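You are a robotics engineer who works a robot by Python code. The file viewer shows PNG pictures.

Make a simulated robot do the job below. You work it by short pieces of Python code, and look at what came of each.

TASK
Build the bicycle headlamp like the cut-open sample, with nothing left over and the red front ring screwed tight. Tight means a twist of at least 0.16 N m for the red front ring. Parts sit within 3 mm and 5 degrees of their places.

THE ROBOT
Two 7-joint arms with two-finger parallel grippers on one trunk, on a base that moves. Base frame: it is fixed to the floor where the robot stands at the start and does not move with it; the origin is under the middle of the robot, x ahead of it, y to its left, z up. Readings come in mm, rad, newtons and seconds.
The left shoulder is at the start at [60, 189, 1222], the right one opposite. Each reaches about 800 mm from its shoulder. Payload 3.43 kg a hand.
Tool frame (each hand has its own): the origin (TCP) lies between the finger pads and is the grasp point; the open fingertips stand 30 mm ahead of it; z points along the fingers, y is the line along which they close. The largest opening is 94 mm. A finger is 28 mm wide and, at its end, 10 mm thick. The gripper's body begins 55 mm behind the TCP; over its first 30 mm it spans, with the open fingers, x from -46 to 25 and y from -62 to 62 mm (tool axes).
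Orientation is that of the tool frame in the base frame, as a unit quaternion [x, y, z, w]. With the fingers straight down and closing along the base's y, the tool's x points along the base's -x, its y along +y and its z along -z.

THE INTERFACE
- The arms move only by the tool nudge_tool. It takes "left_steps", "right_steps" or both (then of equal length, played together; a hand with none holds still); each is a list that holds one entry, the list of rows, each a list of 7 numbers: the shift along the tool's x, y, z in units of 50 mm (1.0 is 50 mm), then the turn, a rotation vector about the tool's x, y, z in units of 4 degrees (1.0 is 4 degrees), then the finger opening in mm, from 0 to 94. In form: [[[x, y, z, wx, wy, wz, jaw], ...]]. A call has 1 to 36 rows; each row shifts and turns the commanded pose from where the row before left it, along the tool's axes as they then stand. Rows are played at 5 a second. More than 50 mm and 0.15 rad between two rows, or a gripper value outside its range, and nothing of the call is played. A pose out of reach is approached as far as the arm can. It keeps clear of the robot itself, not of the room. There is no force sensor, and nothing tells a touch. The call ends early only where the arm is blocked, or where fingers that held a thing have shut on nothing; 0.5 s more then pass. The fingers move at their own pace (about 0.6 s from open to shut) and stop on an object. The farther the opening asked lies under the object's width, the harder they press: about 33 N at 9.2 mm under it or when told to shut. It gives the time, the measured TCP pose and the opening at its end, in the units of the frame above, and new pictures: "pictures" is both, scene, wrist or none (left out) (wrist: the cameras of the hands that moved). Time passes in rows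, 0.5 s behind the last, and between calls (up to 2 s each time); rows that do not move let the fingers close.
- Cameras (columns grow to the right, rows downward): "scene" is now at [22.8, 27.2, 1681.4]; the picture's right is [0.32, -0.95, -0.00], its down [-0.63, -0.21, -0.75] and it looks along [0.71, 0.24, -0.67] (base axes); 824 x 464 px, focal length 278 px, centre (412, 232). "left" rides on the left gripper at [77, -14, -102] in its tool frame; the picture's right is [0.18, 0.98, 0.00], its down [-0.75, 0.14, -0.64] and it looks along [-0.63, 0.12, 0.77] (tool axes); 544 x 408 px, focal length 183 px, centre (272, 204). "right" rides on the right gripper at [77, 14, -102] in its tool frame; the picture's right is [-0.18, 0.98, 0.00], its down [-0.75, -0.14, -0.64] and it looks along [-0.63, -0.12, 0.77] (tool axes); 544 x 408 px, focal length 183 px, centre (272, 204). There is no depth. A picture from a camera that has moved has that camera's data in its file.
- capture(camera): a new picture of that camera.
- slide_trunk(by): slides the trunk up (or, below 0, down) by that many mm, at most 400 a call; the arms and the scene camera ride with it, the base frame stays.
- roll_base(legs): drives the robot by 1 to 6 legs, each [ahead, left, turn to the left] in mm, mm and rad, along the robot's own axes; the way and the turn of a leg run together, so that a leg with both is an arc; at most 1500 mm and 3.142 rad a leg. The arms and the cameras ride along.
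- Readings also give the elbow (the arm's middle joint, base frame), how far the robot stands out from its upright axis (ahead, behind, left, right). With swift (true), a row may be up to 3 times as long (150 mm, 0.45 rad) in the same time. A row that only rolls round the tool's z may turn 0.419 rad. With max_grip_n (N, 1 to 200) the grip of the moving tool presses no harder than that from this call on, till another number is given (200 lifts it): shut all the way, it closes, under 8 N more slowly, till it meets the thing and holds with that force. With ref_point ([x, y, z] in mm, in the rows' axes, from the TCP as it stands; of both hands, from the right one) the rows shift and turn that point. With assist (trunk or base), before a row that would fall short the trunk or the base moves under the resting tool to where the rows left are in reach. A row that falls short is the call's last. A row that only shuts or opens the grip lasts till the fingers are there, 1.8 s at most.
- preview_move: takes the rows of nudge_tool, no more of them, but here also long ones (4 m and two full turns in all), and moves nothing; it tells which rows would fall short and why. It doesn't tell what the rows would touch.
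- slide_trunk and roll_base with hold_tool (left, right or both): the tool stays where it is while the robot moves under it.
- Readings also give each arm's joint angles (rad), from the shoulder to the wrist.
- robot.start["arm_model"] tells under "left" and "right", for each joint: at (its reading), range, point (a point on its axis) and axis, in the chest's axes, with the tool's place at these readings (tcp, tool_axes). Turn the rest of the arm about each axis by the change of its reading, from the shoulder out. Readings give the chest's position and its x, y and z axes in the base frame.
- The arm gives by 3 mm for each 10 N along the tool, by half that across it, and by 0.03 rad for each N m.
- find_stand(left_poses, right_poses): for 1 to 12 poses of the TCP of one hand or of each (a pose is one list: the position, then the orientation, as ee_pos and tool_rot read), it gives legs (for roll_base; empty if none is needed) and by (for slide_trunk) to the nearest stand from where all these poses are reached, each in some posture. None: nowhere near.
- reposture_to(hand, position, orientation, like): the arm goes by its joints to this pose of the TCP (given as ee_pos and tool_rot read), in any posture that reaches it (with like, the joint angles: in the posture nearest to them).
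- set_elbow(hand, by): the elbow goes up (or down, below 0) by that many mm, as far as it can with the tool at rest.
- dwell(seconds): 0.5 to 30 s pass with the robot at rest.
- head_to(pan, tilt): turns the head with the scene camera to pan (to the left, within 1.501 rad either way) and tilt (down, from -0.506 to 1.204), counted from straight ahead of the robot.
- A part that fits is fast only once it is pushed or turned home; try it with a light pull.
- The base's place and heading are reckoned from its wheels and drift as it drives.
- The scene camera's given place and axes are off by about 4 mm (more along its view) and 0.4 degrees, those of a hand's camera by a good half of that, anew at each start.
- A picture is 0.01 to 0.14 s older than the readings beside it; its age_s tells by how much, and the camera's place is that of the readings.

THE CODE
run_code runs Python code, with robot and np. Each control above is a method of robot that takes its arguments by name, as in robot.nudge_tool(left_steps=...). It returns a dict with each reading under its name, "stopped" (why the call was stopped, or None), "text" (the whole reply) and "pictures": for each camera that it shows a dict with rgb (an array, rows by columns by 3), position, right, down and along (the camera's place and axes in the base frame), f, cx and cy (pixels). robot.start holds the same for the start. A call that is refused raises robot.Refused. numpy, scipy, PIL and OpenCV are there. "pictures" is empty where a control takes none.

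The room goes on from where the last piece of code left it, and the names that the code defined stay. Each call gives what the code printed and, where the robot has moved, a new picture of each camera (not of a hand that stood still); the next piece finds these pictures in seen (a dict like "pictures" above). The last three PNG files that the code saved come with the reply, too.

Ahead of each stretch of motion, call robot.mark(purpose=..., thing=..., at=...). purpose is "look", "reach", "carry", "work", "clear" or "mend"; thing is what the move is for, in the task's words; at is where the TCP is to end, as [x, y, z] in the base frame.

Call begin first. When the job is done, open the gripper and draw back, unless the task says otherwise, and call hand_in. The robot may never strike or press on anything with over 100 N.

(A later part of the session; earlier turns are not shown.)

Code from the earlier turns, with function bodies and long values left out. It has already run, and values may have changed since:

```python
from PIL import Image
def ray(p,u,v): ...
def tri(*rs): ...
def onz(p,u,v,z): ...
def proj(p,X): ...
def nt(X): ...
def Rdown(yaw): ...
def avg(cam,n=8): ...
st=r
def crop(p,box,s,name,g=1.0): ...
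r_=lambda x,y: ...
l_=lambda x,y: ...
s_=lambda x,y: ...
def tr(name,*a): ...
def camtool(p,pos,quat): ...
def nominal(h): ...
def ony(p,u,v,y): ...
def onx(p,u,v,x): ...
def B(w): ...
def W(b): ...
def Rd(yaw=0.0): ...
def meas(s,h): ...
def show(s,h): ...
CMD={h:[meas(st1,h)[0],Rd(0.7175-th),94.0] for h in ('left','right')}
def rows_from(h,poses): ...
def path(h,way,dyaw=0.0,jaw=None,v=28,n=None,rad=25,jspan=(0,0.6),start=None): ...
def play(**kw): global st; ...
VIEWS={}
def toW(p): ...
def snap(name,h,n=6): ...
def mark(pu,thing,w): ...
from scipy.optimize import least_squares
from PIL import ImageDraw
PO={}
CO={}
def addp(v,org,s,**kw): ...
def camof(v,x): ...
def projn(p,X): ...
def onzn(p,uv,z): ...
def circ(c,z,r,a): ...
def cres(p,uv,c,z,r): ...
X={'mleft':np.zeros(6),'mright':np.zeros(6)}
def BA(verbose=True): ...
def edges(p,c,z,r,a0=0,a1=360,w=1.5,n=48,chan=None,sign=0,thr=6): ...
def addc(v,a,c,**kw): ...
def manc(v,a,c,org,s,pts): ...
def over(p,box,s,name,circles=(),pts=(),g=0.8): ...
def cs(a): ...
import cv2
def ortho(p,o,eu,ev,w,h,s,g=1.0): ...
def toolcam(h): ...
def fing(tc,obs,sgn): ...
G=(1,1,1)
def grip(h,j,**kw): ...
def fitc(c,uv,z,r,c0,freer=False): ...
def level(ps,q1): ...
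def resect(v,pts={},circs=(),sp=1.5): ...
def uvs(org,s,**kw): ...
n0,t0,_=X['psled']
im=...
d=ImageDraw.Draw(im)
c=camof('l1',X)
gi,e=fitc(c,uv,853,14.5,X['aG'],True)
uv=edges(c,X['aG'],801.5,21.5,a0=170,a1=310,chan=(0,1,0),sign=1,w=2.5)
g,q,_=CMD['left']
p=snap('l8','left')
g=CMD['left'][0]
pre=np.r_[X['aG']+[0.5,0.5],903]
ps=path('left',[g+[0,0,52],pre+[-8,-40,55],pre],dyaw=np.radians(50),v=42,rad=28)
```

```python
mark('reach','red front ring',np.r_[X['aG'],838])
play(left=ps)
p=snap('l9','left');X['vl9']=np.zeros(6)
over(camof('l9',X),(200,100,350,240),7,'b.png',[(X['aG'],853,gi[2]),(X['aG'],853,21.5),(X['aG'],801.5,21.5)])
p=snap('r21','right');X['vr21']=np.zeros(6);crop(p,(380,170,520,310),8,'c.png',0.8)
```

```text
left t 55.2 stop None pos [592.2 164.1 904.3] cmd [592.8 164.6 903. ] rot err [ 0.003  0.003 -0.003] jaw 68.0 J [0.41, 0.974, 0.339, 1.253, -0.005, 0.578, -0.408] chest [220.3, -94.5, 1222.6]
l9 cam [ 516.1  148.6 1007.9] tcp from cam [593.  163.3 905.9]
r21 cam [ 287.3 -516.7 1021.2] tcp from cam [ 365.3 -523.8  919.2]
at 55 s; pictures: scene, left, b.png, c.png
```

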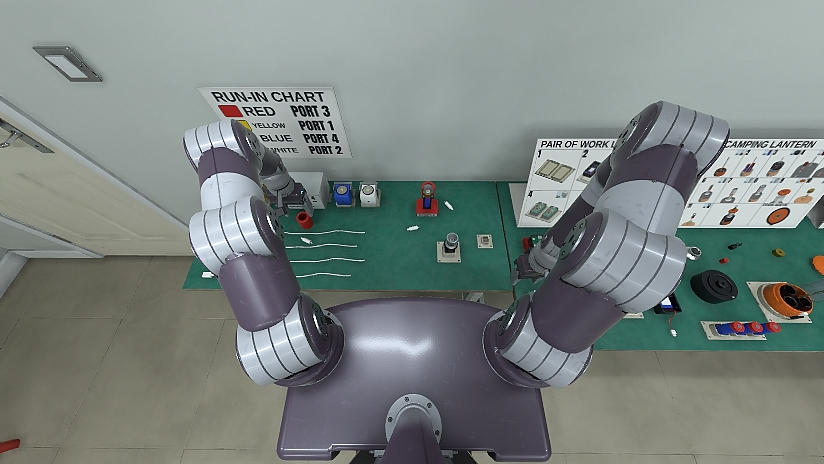

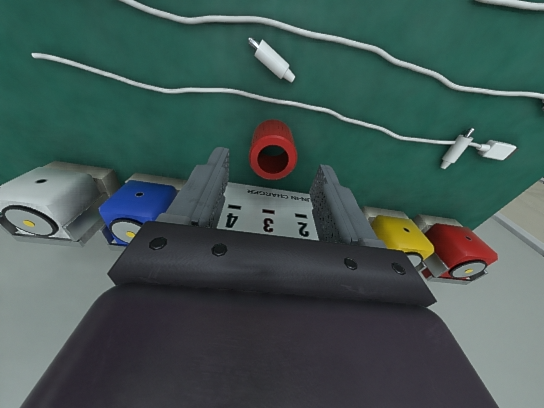

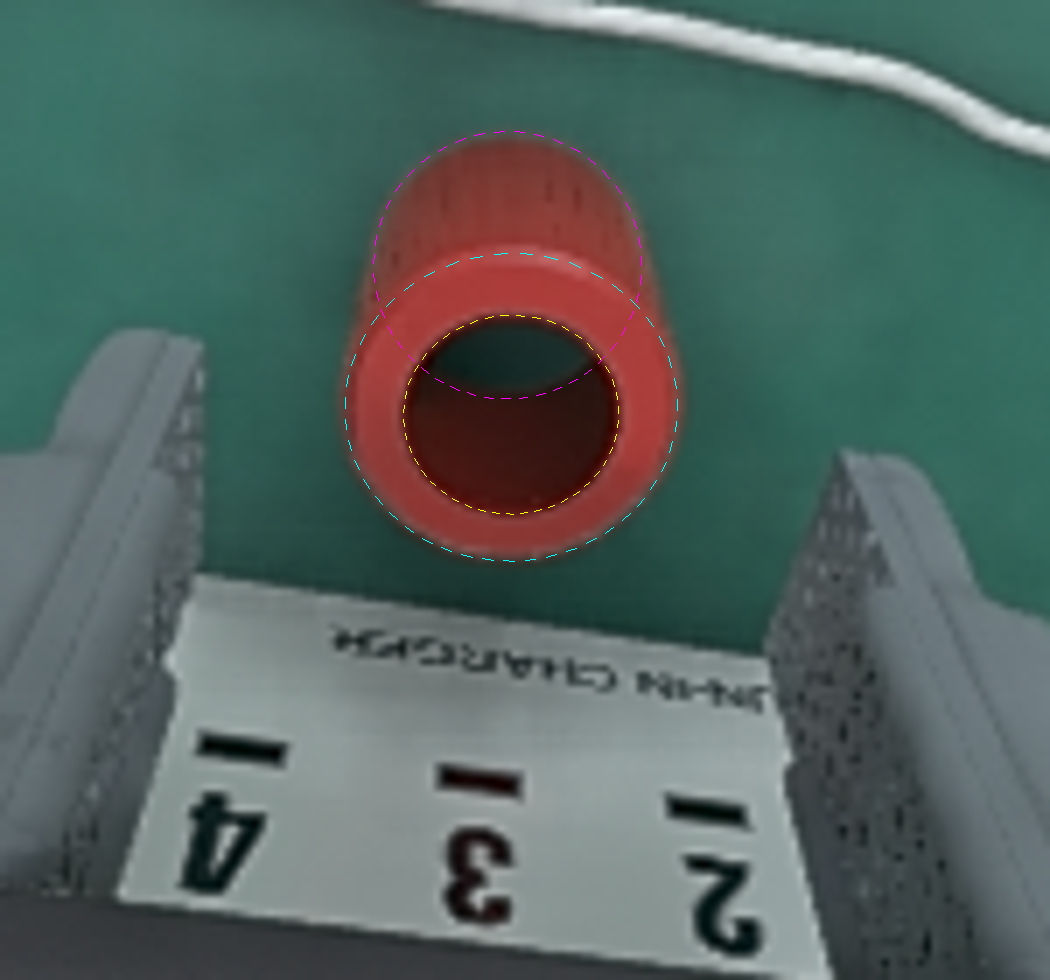

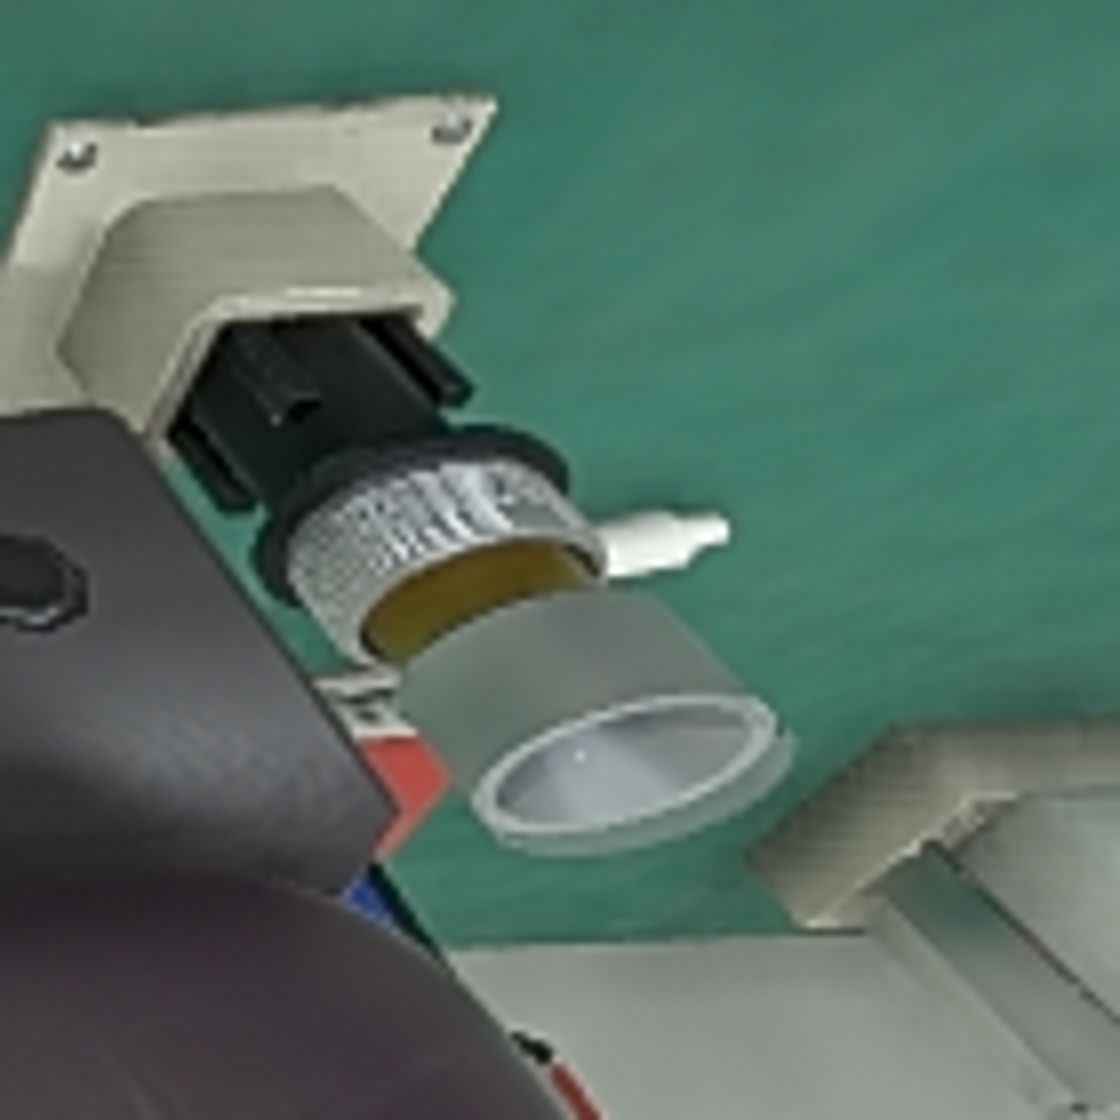

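```python
X['cGin']=np.array([853,14.]);X['cGbot']=np.array([801.5,21.7])
for v in ('l1','l9'): addc(v,'G','in',chan=(1,0,0),sign=1)
addc('l9','G','bot',a0=130,a1=250,chan=(-1,1,0),sign=1);addc('l1','G','bot',a0=170,a1=300,chan=(-1,1,0),sign=1)
addp('l8',(200,80),7,hNL=(536,79),hNR=(237,359),hFL=(767,411),kNR=(187,353),kNL=(544,13),led2=(507,657),cNL=(182,784),cFL=(307,887))
addp('r21',(380,170),8,hNL=(451,130),hNR=(77,157),kNL=(500,96))
BA(False)
X['aQ']=X['aH'].copy();X['cQin']=np.array([911.3,14.75]);X['cQtop']=np.array([911.3,17.5])
addc('l8','Q','in',chan=G,sign=1);addc('l8','Q','top',chan=G,sign=-1);addc('r21','Q','top',a0=140,a1=310,chan=G,sign=-1);addc('r21','Q','in',a0=130,a1=320,chan=G,sign=1)
addc('l8','H','in',a0=80,a1=200,chan=G,sign=1);addc('r21','H','in',a0=150,a1=300,chan=G,sign=1)
BA()
c=camof('l9',X);off=c['tcp']-CMD['left'][0]
g=np.r_[X['aG']+[0.7,0.4],840.0]-off;print(g)
play(left=path('left',[g+[0,0,48],g],v=14,rad=8))
p=snap('l10','left');X['vl10']=np.zeros(6)
c=camof('l10',X)
uv=edges(c,X['aG'],*X['cGin'],chan=(1,0,0),sign=1,w=3);print(fitc(c,uv,*X['cGin'],X['aG'],True),c['tcp'])
over(c,(200,110,350,250),7,'a.png',cs('G'))
```

```text
res r1 kFL [ 0.507 -0.3  ]
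  res r5 kFL [ 0.52  -0.037]
  circ r1 C top 4 0.26
  circ r8 P top 48 0.32
  circ l6 H fl 19 0.27
  res r1 kFL [ 0.509 -0.296]
  res r5 kFL [ 0.515 -0.032]
  res l6 kNR [-0.465 -0.238]
  circ r1 C top 4 0.26
  circ r8 P top 48 0.32
  circ l6 H fl 19 0.27
  circ l8 Q in 47 0.32
mleft [-2.44 -0.73  0.96 -3.42 -0.9   3.81]
mright [-0.64  0.2  -0.5   0.32 -1.83 -1.33]
vl1 tcp [ 542.3   -2.5 1065.5] -cmd [0.9 1.  0.6] rot [-0.4  1.1  0.1]
vl3 tcp [547.4 -63.5 877.4] -cmd [-0.  -0.8  1.4] rot [ 2.7 -2.4  1.4]
vl4 tcp [549.2 -61.5 834.4] -cmd [ 0.  -1.   0.9] rot [ 0.1  5.6 -2.7]
vl6 tcp [ 489.  -330.8  938.4] -cmd [ 1.4 -1.5  0.9] rot [ 1.1  2.3 -1.2]
vl7 tcp [ 487.1 -329.3  925.5] -cmd [ 0.6 -1.3  2.8] rot [ 1.8  3.5 -0.4]
vl8 tcp [ 487.  -329.2  925.5] -cmd [ 0.5 -1.2  1.3] rot [3.4 4.4 0.4]
vl9 tcp [592.5 163.7 904.9] -cmd [-0.3 -0.9  1.9] rot [ 3.3  2.6 -2.1]
vr1 tcp [ 420.8 -363.1  998.9] -cmd [-0.1  0.2 -0.7] rot [ 0.1  0.1 -0.2]
vr11 tcp [ 642.9 -448.1  906. ] -cmd [-0.2 -0.3  0.1] rot [-0.3 -0.   0.6]
vr17 tcp [ 487.1 -329.8  913.7] -cmd [0.2 0.4 1.8] rot [-2.   1.7 -1.2]
vr18 tcp [ 365.2 -525.2  919.3] -cmd [ 0.2 -0.2  1.3] rot [-0.6  1.  -6.1]
vr2 tcp [ 522.5 -452.8  924.9] -cmd [-1.5  0.2  0.9] rot [1.  1.9 1.9]
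vr21 tcp [ 365.4 -524.4  919.4] -cmd [0.4 0.6 1.4] rot [-0.1  2.1  2.8]
vr3 tcp [ 527.2 -454.1  886. ] -cmd [-1.4  0.4  0.7] rot [-0.8  3.2  1.1]
vr5 tcp [ 486.8 -329.5  976.6] -cmd [-1.2  0.9  0.6] rot [-0.7  3.7  1.9]
vr7 tcp [ 486.2 -329.9  915.2] -cmd [-1.2  0.8  0.9] rot [-1.9  4.8  0.8]
vr8 tcp [ 659.7 -459.7  867.9] -cmd [-1.4  0.5 -0.1] rot [-0.2  6.3  2.5]
vr9 tcp [ 659.7 -460.2  839.2] -cmd [-1.3  0.6  0.1] rot [0.  5.2 1.8]
aC [ 527.21 -454.67]
aG [591.76 163.86]
aH [ 486.95 -330.03]
aP [ 660.84 -459.92]
aQ [ 486.57 -329.86]
aR [549.64 -61.52]
cCtop [869.53   9.14]
cGbot [806.42  21.67]
cGin [854.04  14.01]
cHfl [866.62  21.84]
cHin [883.41  15.7 ]
cHout [883.25  17.34]
cPbot [803.8   13.84]
cPtop [817.41  13.8 ]
cQin [911.2   14.71]
cQtop [911.08  17.43]
cRin [820.19  14.73]
cRtop [820.09  17.48]
[592.762 165.157 838.075]
left t 56.9 stop None pos [592.  165.3 838.6] cmd [592.8 165.2 838.1] rot err [0.004 0.005 0.   ] jaw 68.0 J [0.414, 1.157, 0.339, 1.126, -0.005, 0.522, -0.41] chest [220.4, -94.5, 1222.6]
l10 cam [516.4 150.3 942.5] tcp from cam [593.3 165.1 840.5]
(array([590.513, 164.164,  13.817]), np.float64(0.11792106986834668)) [592.542 165.3   839.478]
at 57 s; pictures: scene, left, a.png
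```

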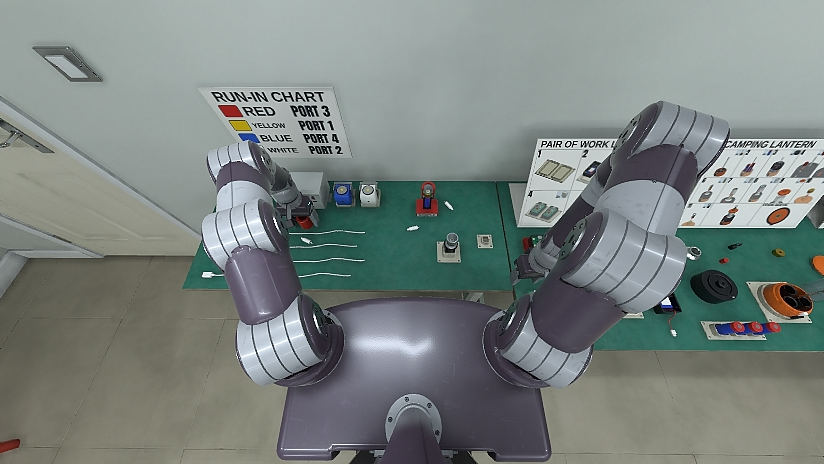

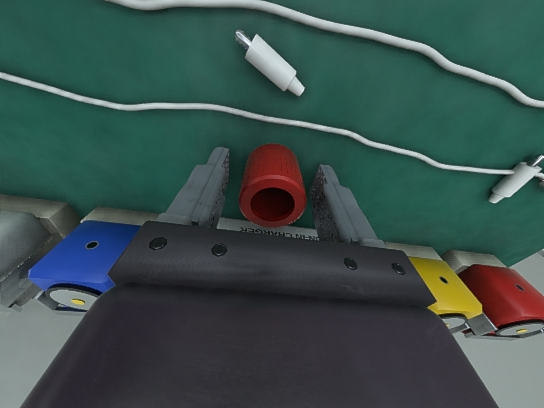

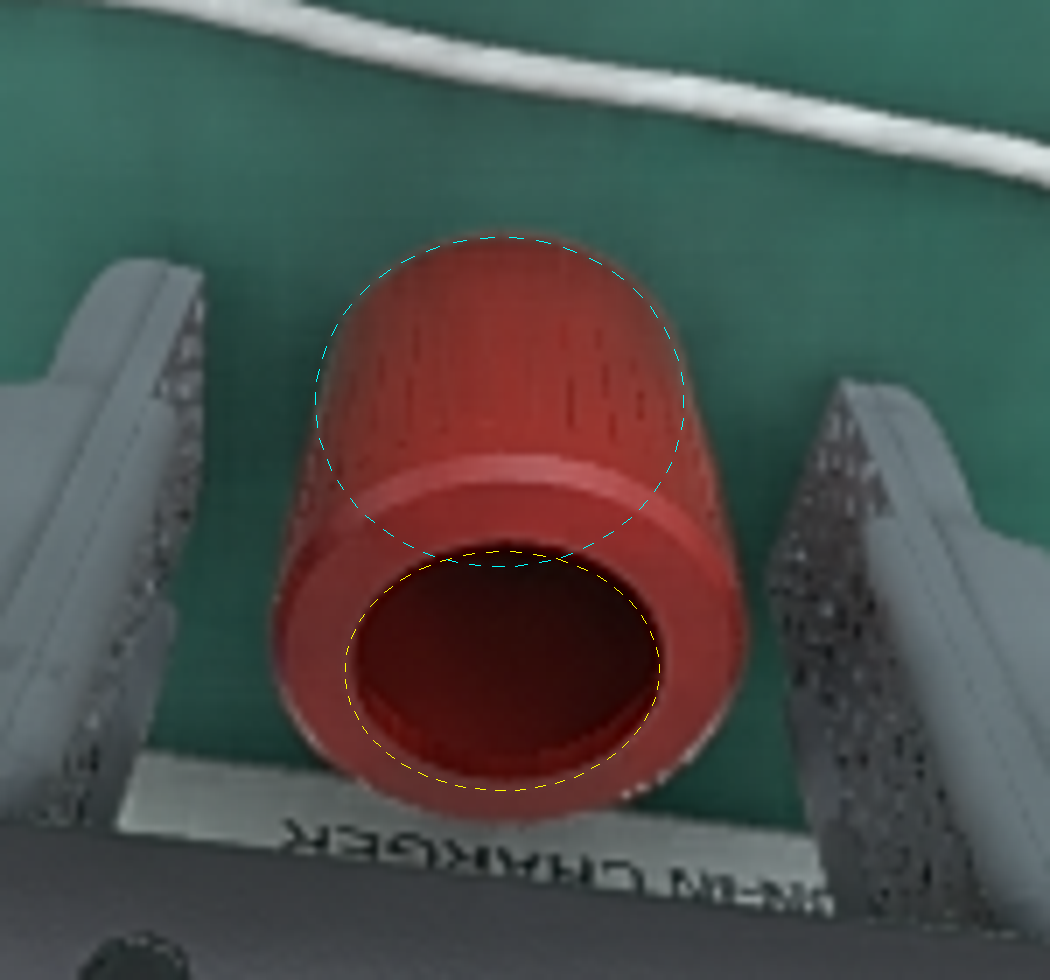

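```python
CO[('l10','G','in')]=uv
addc('l10','G','bot',a0=135,a1=245,chan=(-1,1,0),sign=1)
BA(False)
c=camof('l10',X);print(X['mleft'],X['aG'],X['cGin'],X['cGbot'],c['tcp'])
print('ring top in tool',c['q'].inv().apply(np.r_[X['aG'],X['cGin'][0]]-c['tcp']),'bottom',c['q'].inv().apply(np.r_[X['aG'],X['cGbot'][0]]-c['tcp']))
g=CMD['left'][0]
tgt=np.array([486.0,-329,962.])
ps=path('left',[g+[0,0,50],[g[0]-15,g[1]-70,980],tgt+[0,0,20],tgt],dyaw=np.radians(118),jaw=0,v=40,rad=55,jspan=(-1,0))
print(len(ps),robot.preview_move(left_steps=[rows_from('left',ps)])['text'])
```

```text
res r1 kFL [ 0.507 -0.297]
  res r5 kFL [ 0.513 -0.035]
  res l6 kNR [-0.464 -0.238]
  circ r1 C top 4 0.26
  circ r8 P top 48 0.32
  circ l6 H fl 19 0.27
  circ l8 Q in 47 0.32
[-2.633 -0.627  0.993 -3.221 -1.032  3.887] [592.617 164.504] [852.222  14.153] [804.646  21.87 ] [592.549 165.159 839.917]
ring top in tool [ -0.015  -0.62  -12.307] bottom [-0.202 -0.755 35.269]
23 every row is in reach
at 57 s; pictures: scene
```

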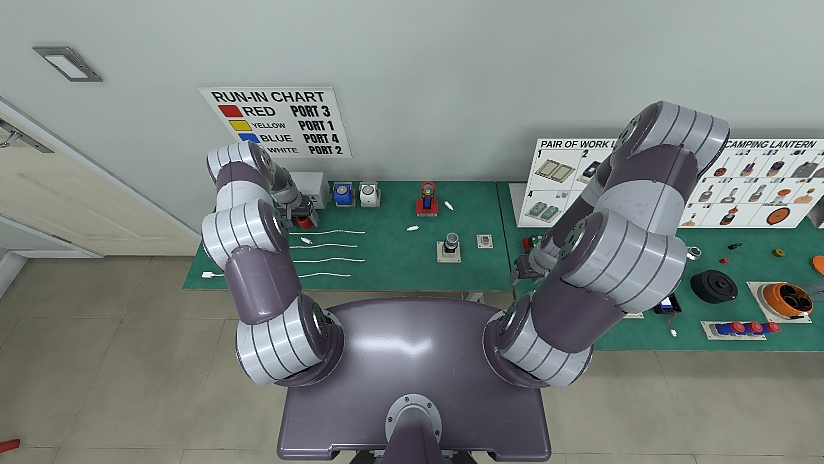

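```python
grip('left',0,max_grip_n=15)
p=snap('l11','left');crop(p,(200,110,350,250),7,'a.png',0.8)
w=st['left_gripper_width']
if 40<w<47:
    mark('carry','red front ring',[487,-330,915])
    play(left=ps)
    p=snap('l12','left');X['vl12']=np.zeros(6)
    over(camof('l12',X),(200,70,350,240),7,'b.png',[(X['aH'],*X['cHout'])],[X['p'+k] for k in ('hNL','hNR','hFL','hFR')])
    p=snap('r22','right');X['vr22']=np.zeros(6);crop(p,(380,170,544,360),6,'c.png',0.8)
```

```text
left t 58.6 stop None pos [592.  163.9 839.4] cmd [592.8 165.2 838.1] rot err [0.002 0.006 0.   ] jaw 43.6 J [0.414, 1.159, 0.339, 1.124, -0.003, 0.522, -0.412] chest [220.3, -94.5, 1222.6]
l11 cam [516.7 151.  941.7] tcp from cam [593.6 165.7 839.7]
left t 64.2 stop None pos [ 486.2 -330.8  963.7] cmd [ 486. -329.  962.] rot err [-0.002  0.006  0.003] jaw 43.6 J [-0.754, 0.73, 0.401, 1.433, 0.009, 0.576, 2.808] chest [222.0, -96.9, 1222.1]
l12 cam [ 535.3 -390.  1065.5] tcp from cam [ 486.2 -329.1  963.5]
r22 cam [ 286.8 -518.8 1020.3] tcp from cam [ 364.8 -525.9  918.3]
at 64 s; pictures: scene, left, a.png, b.png, c.png
```

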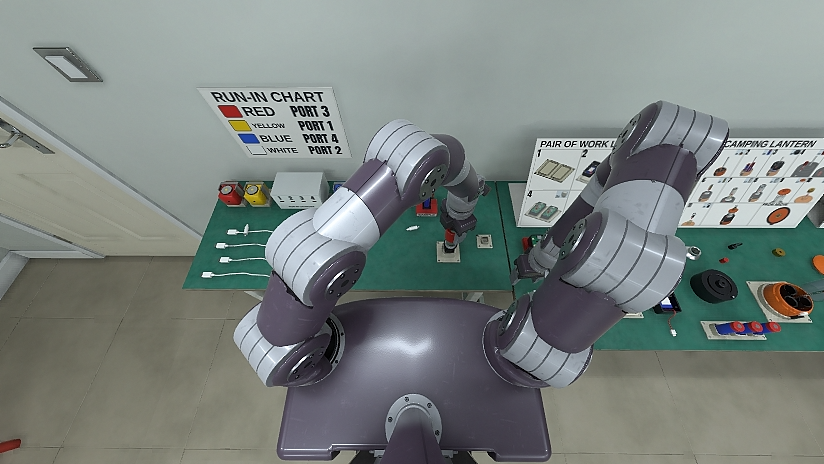

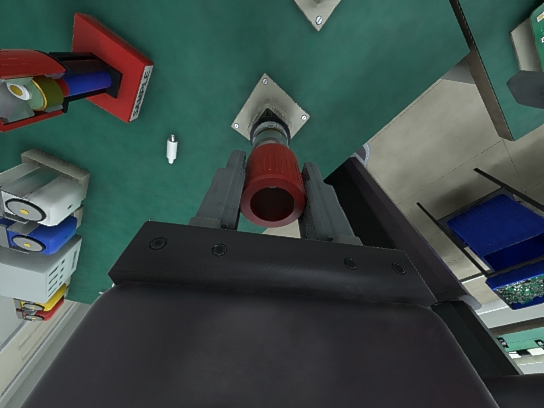

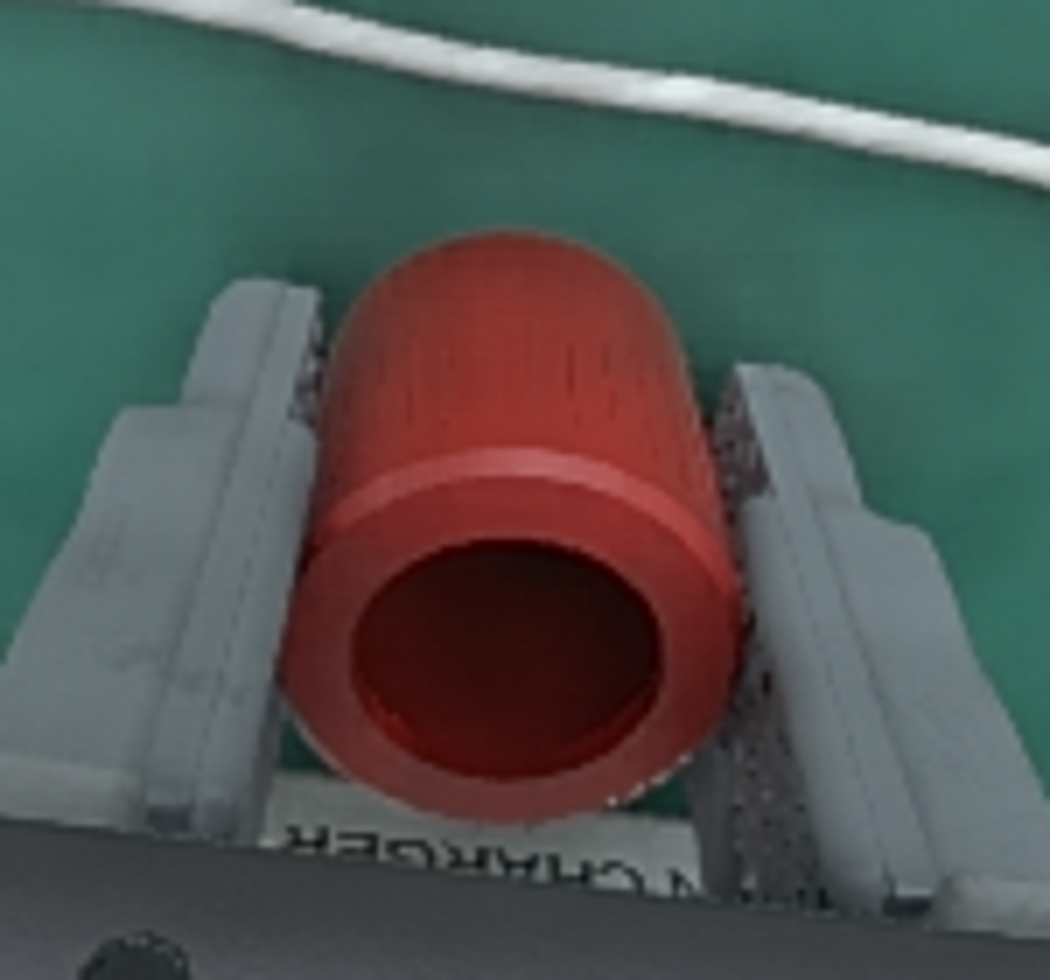

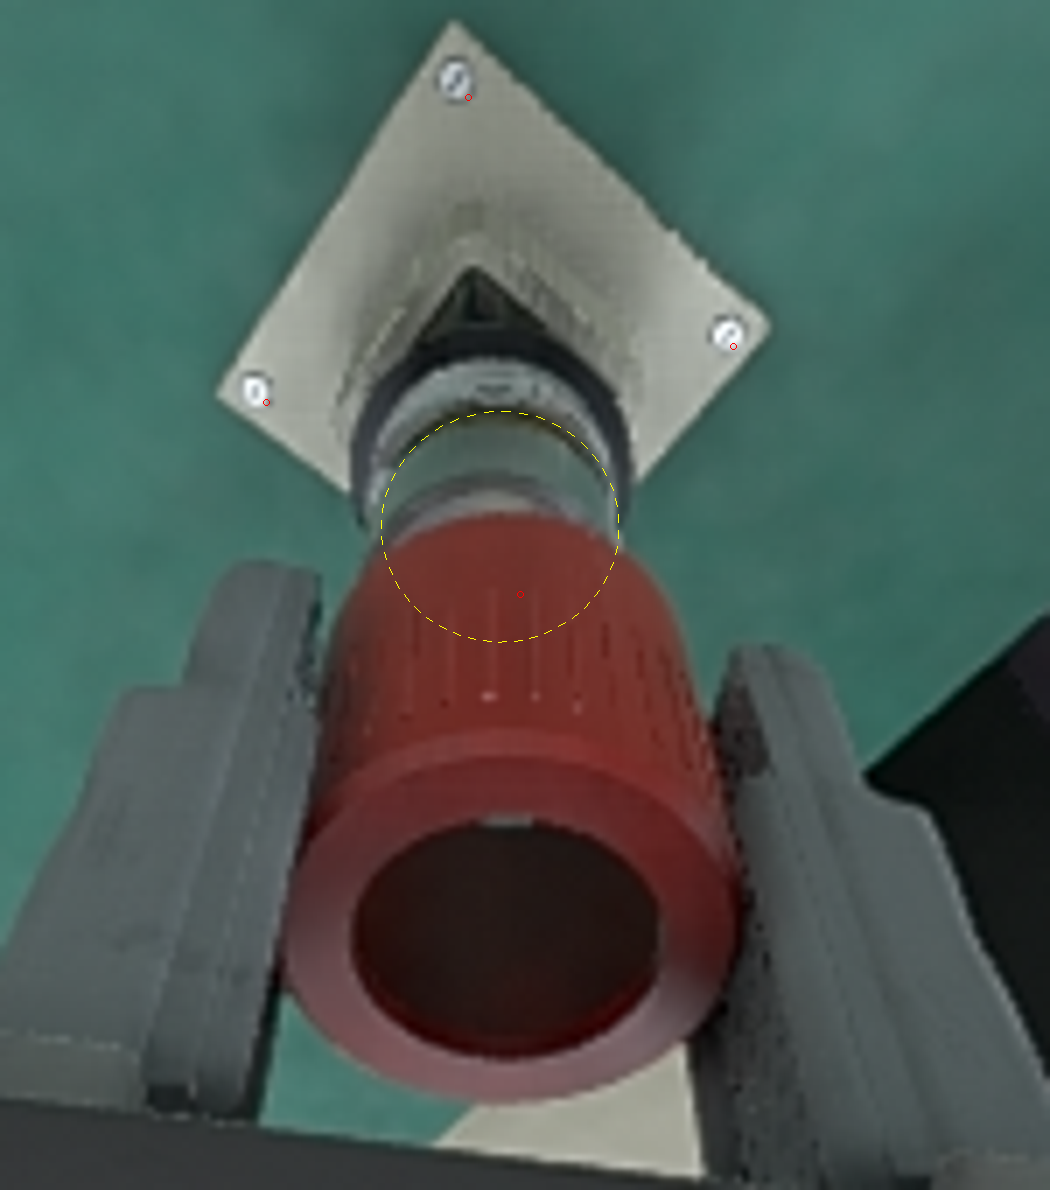

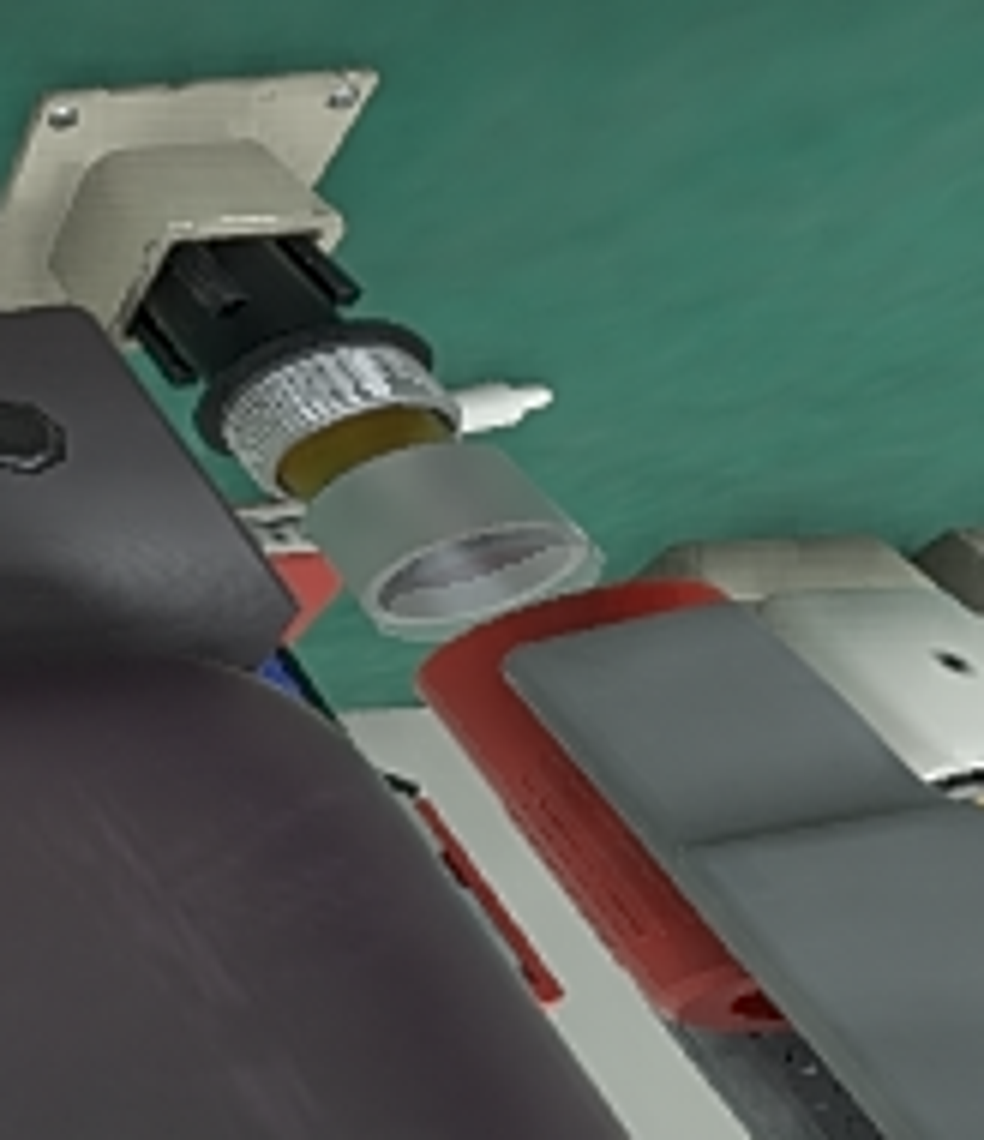

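```python
addp('l12',(200,70),7,hFR=(455,78),hFL=(255,390),hNR=(728,333))
addp('r22',(380,170),6,hNL=(342,97),hNR=(62,117),kNL=(381,70))
for k in [k for k in PO if k[1] in('kFL','kNR')]: del PO[k]
BA(False)
c=camof('l12',X)
print(projn(c,X['pcNL']),projn(c,X['psled']))
addc('l12','H','fl',a0=230,a1=275,chan=G,sign=1,n=14);CO[('l12','H','fl')]=np.vstack([CO[('l12','H','fl')],edges(c,X['aH'],*X['cHfl'],a0=345,a1=385,chan=G,sign=1,n=14)])
addc('r22','H','in',a0=150,a1=300,chan=G,sign=1);addc('r22','Q','top',a0=150,a1=300,chan=G,sign=-1)
X['aK']=c['tcp'][:2].copy();X['cKin']=np.array([c['tcp'][2]+12.3,14.15]);X['cKbot']=np.array([c['tcp'][2]-36,22.])
for it in range(2):
    addc('l12','K','in',chan=(1,0,0),sign=1,w=3);addc('l12','K','bot',a0=250,a1=365,chan=(-1,1,0),sign=1,w=3);addc('r22','K','bot',a0=150,a1=300,chan=(-1,1,0),sign=1,w=4)
    BA(False)
c=camof('l12',X)
for k in ('mleft','aH','aQ','aK','cKin','cKbot','cQtop','cHout','cHfl','aG','cGin','cGbot'): print(k,X[k])
print(c['tcp'],(c['q']*CMD['left'][1].inv()).as_rotvec())
over(camof('r22',X),(400,210,544,360),7,'c.png',cs('K')+cs('Q')+[(X['aH'],*X['cHin'])])
over(c,(235,110,315,240),8,'b.png',cs('K')+cs('Q')+[(X['aH'],*X['cHfl'])])
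over(c,(290,0,350,40),12,'a.png',[],[X['pcNL']])
```

```text
circ r1 C top 4 0.26
  circ r8 P top 48 0.32
  circ l6 H fl 19 0.26
  circ l8 Q in 47 0.32
[318.712  20.168] [16.261 90.713]
  res l12 hFR [0.529 0.111]
  circ r1 C top 4 0.26
  circ r8 P top 48 0.32
  circ l6 H fl 19 0.26
  circ l8 Q in 47 0.32
  circ l12 H fl 28 0.26
  circ r22 Q top 47 0.3
  circ l12 K in 48 0.35
  res l12 hFR [0.534 0.112]
  circ r1 C top 4 0.26
  circ r8 P top 48 0.32
  circ l6 H fl 19 0.26
  circ l8 Q in 47 0.32
  circ l12 H fl 28 0.26
  circ r22 Q top 47 0.3
  circ l12 K in 48 0.31
mleft [-3.246 -0.269  1.053 -3.804 -1.945  3.179]
aH [ 488.109 -330.398]
aQ [ 487.655 -330.2  ]
aK [ 484.727 -328.403]
cKin [974.785  14.455]
cKbot [927.309  22.152]
cQtop [911.203  17.455]
cHout [883.287  17.35 ]
cHfl [866.684  21.851]
aG [593.627 164.951]
cGin [851.697  14.211]
cGbot [804.001  21.937]
[ 485.239 -329.672  963.47 ] [-0.001  0.006  0.001]
at 64 s; pictures: c.png, b.png, a.png
```

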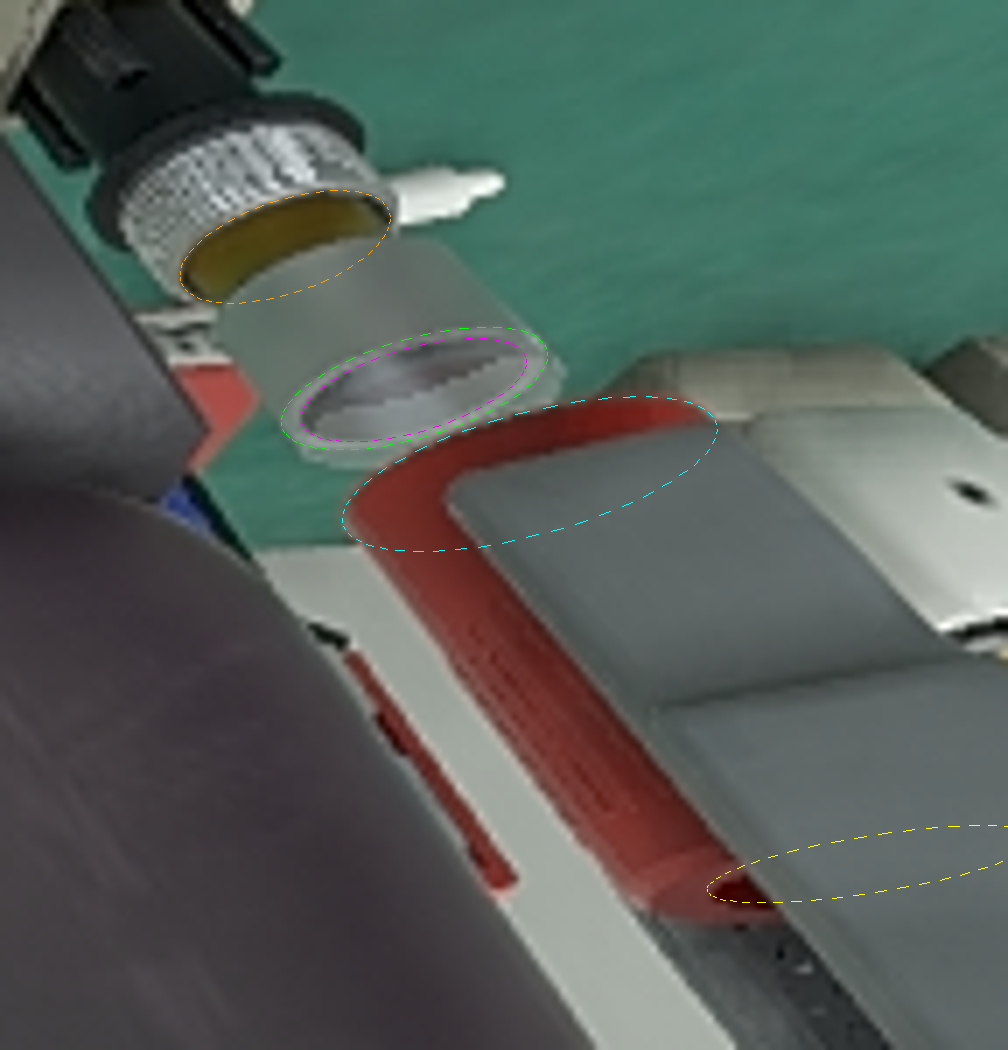

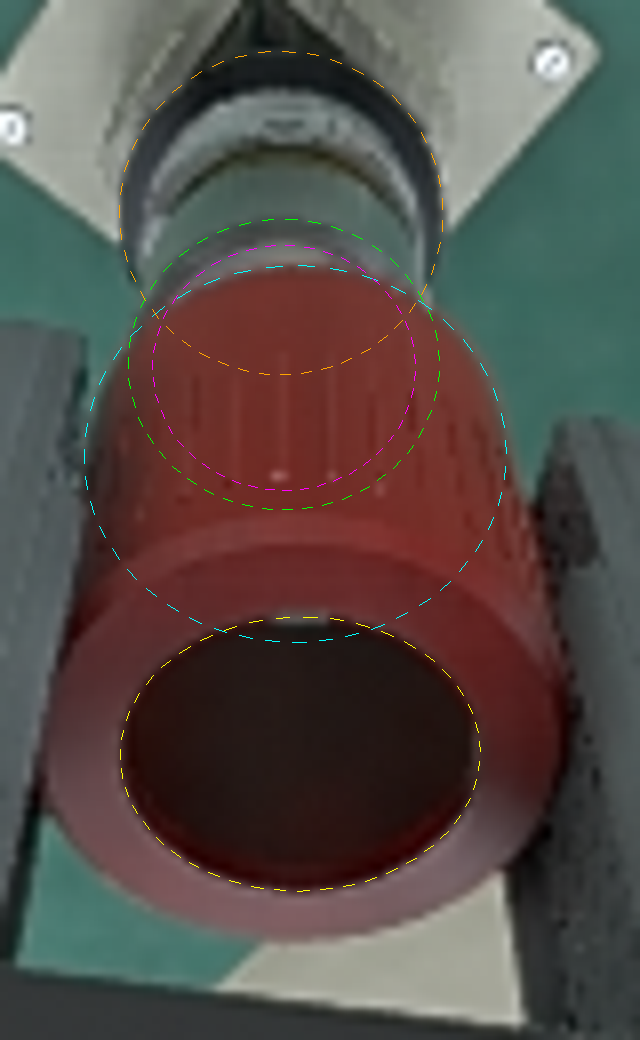

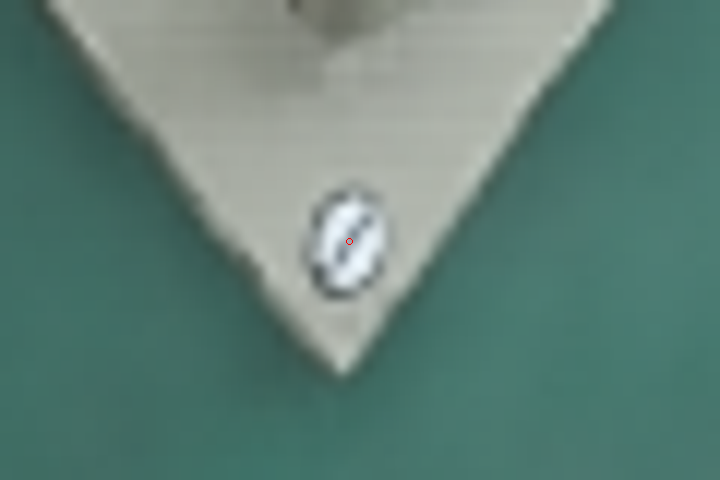

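```python
addp('l12',(290,0),12,cNL=(348,243))
def track(v,ref,names,hw=4,rng=7):
    c=camof(v,{**X,'v'+v:np.zeros(6)});out={}
    A=cv2.resize(VIEWS[ref]['rgb'].mean(2),None,fx=8,fy=8,interpolation=cv2.INTER_CUBIC);Bm=cv2.resize(VIEWS[v]['rgb'].mean(2),None,fx=8,fy=8,interpolation=cv2.INTER_CUBIC)
    for k in names:
        u=np.round(PO[(ref,k)]*8).astype(int);w=np.round(projn(c,X['p'+k])*8).astype(int);h=hw*8;r=(hw+rng)*8
        m=cv2.matchTemplate(Bm[w[1]-r:w[1]+r,w[0]-r:w[0]+r],A[u[1]-h:u[1]+h,u[0]-h:u[0]+h],cv2.TM_CCOEFF_NORMED)
        _,s,_,l=cv2.minMaxLoc(m)
        if s>0.7: out[k]=(w-r+np.array(l)+h)/8
    return out
g=CMD['left'][0]+[3.1,-1.9,-6]
play(left=path('left',[g],n=3))
snap('l13','left');snap('r23','right')
def ringfit(vl,vr,show=True):
    pl=track(vl,'l12',('hFR','hFL','hNR','cNL'));c=resect(vl,pl)
    fl=np.vstack([edges(c,X['aH'],*X['cHfl'],a0=a,a1=b,chan=G,sign=1,n=14) for a,b in((235,275),(345,380))]);c=resect(vl,pl,[(fl,X['aH'],X['cHfl'])])
    pr=track(vr,'r22',('hNL','hNR','kNL'));d=resect(vr,pr)
    hi=edges(d,X['aH'],*X['cHin'],a0=150,a1=300,chan=G,sign=1);d=resect(vr,pr,[(hi,X['aH'],X['cHin'])])
    dt=c['tcp']-camof('l12',X)['tcp'];a=X['aK']+dt[:2];zb=X['cKbot'][0]+dt[2];r=X['cKbot'][1]
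    u1=edges(c,a,zb,r,a0=250,a1=365,chan=(-1,1,0),sign=1,w=2);u2=edges(d,a,zb,r,a0=150,a1=300,chan=(-1,1,0),sign=1,w=3)
    s=least_squares(lambda x:np.r_[cres(c,u1,x[:2],x[2],r),cres(d,u2,x[:2],x[2],r)],np.r_[a,zb],loss='soft_l1',f_scale=0.3)
    print('ring by tcp',a,zb,'by edges',s.x,'refl',X['aQ'],'H',X['aH'])
    if show: over(d,(400,210,544,360),7,'c.png',[(X['aQ'],s.x[2],r)]);over(c,(235,110,315,240),8,'b.png',[(X['aQ'],s.x[2],r)])
ringfit('l13','r23')
```

```text
left t 65.1 stop None pos [ 489.8 -330.7  957.3] cmd [ 489.1 -330.9  956. ] rot err [-0.002  0.006  0.003] jaw 43.6 J [-0.752, 0.756, 0.396, 1.41, 0.009, 0.579, 2.805] chest [222.0, -96.9, 1222.1]
l13 cam [ 539.2 -391.7 1058.8] tcp from cam [ 490.1 -330.7  956.8]
r23 cam [ 286.8 -518.7 1020.3] tcp from cam [ 364.8 -525.8  918.3]
l13 tcp [ 488.63 -331.1   957.24] d [-1.  -0.3  0.1 -0.1  0.1  0.1] cost 1.5
l13 tcp [ 488.88 -330.84  957.37] d [-0.7 -0.   0.2 -0.8  0.5 -0.3] cost 7.2
r23 tcp [ 365.75 -525.11  918.81] d [ 0.6  0.2 -0.   0.  -0.  -0.2] cost 2.0
r23 tcp [ 365.71 -525.16  918.86] d [ 0.5  0.2  0.   0.1 -0.  -0.2] cost 3.6
ring by tcp [ 488.368 -329.572] 921.2137788904024 by edges [ 488.251 -329.961  921.815] refl [ 487.655 -330.2  ] H [ 488.109 -330.398]
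at 65 s; pictures: scene, left, c.png, b.png
```

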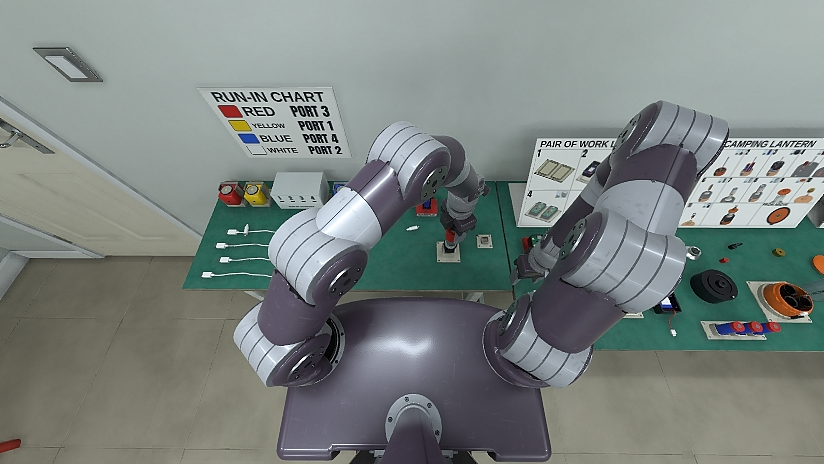

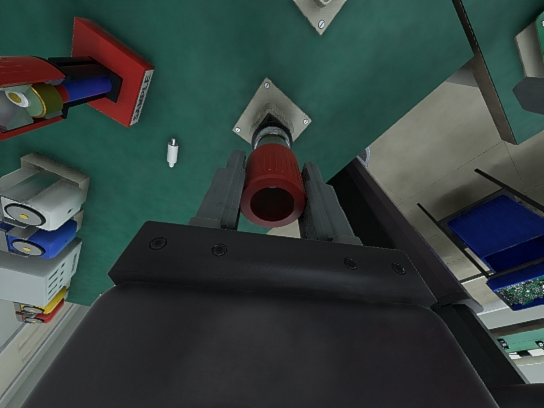

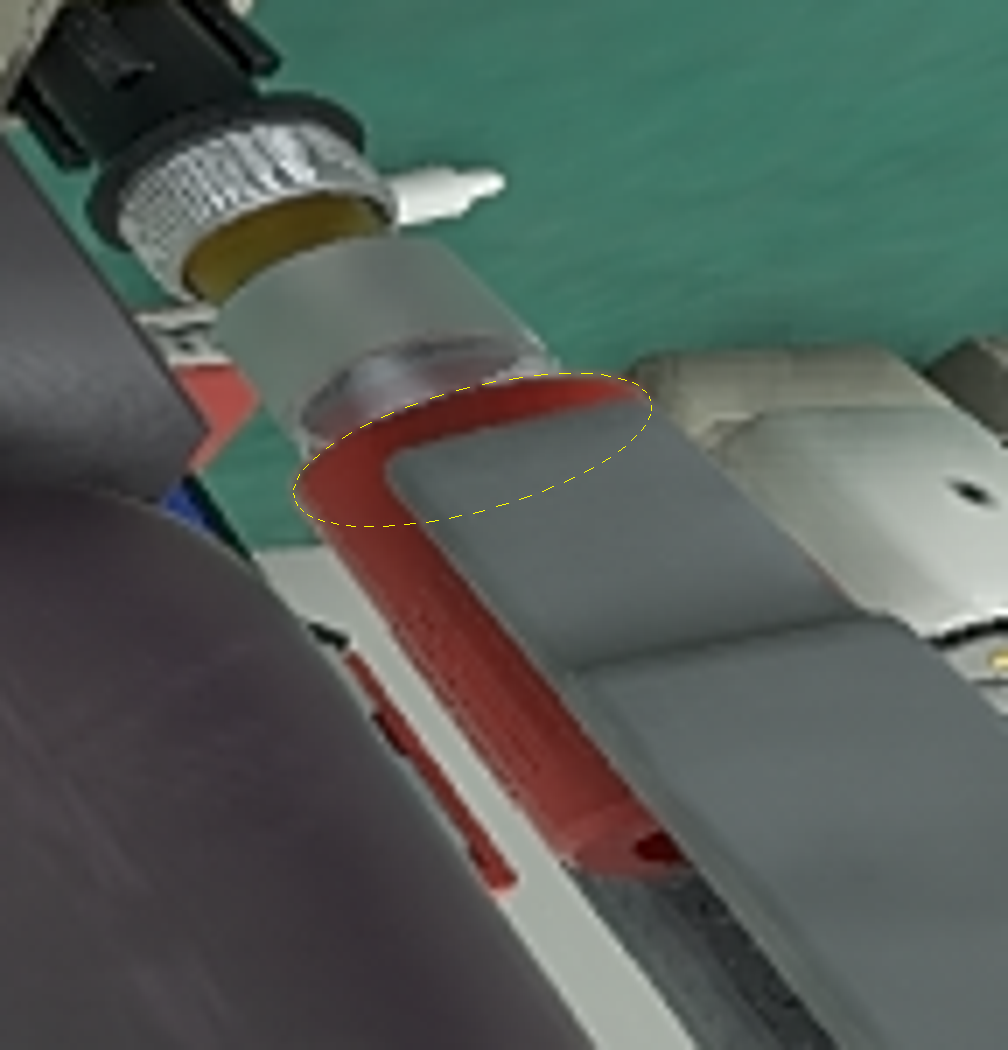

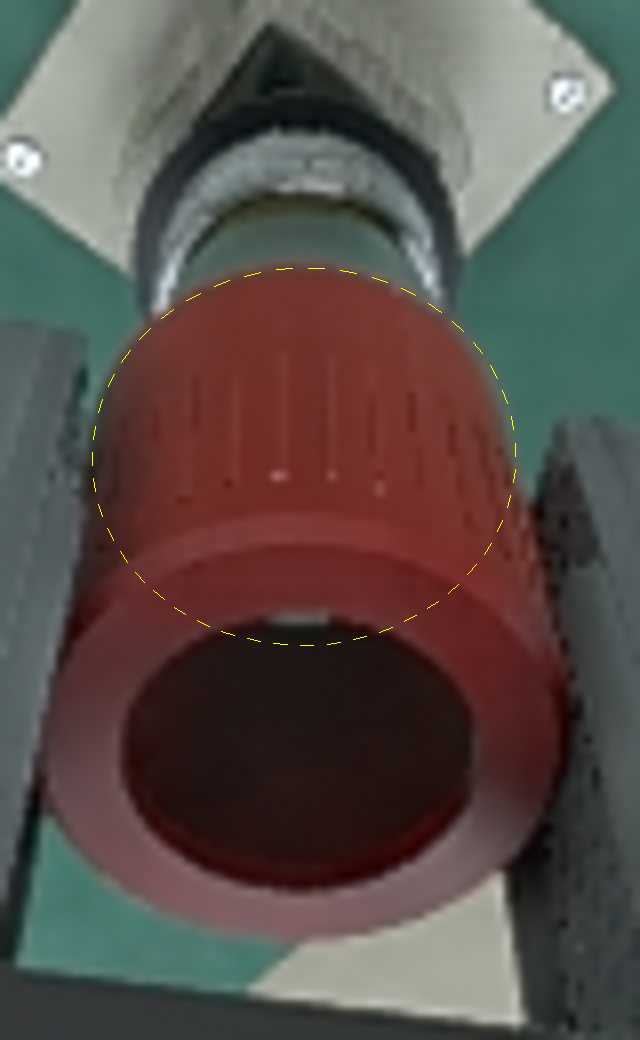

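```python
g=CMD['left'][0]+[-0.4,-0.4,0]
play(left=path('left',[g-[0,0,2],g-[0,0,14]],n=6,rad=1))
snap('l14','left');snap('r24','right')
z=(VIEWS['l14']['position'][2]-102+st['left_ee_pos'][2])/2
print('lag',z-CMD['left'][0][2])
if z-CMD['left'][0][2]<2.8:
    g=CMD['left'][0]
    play(left=path('left',[[g[0],g[1],916]],v=6))
    snap('l15','left');snap('r25','right')
    crop(VIEWS['l15'],(200,70,350,240),7,'b.png',0.8);crop(VIEWS['r25'],(380,170,544,360),6,'c.png',0.8)
else:
    crop(VIEWS['l14'],(200,70,350,240),7,'b.png',0.8);crop(VIEWS['r24'],(380,170,544,360),6,'c.png',0.8)
```

```text
left t 66.6 stop None pos [ 489.8 -333.   943.2] cmd [ 488.7 -331.3  942. ] rot err [-0.002  0.006  0.003] jaw 43.6 J [-0.752, 0.789, 0.403, 1.391, 0.009, 0.557, 2.805] chest [222.0, -96.9, 1222.1]
l14 cam [ 539.1 -392.5 1046.3] tcp from cam [ 490.  -331.5  944.3]
r24 cam [ 286.8 -518.8 1020.3] tcp from cam [ 364.8 -525.9  918.3]
lag 1.7499999999998863
left t 68.3 stop None pos [ 489.4 -332.1  917.8] cmd [ 488.7 -331.3  916. ] rot err [-0.002  0.006  0.003] jaw 43.6 J [-0.752, 0.85, 0.417, 1.356, 0.009, 0.517, 2.805] chest [222.1, -96.9, 1222.1]
l15 cam [ 539.3 -391.7 1019.6] tcp from cam [ 490.1 -330.7  917.6]
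r25 cam [ 286.8 -518.7 1020.3] tcp from cam [ 364.8 -525.8  918.3]
at 68 s; pictures: scene, left, b.png, c.png
```

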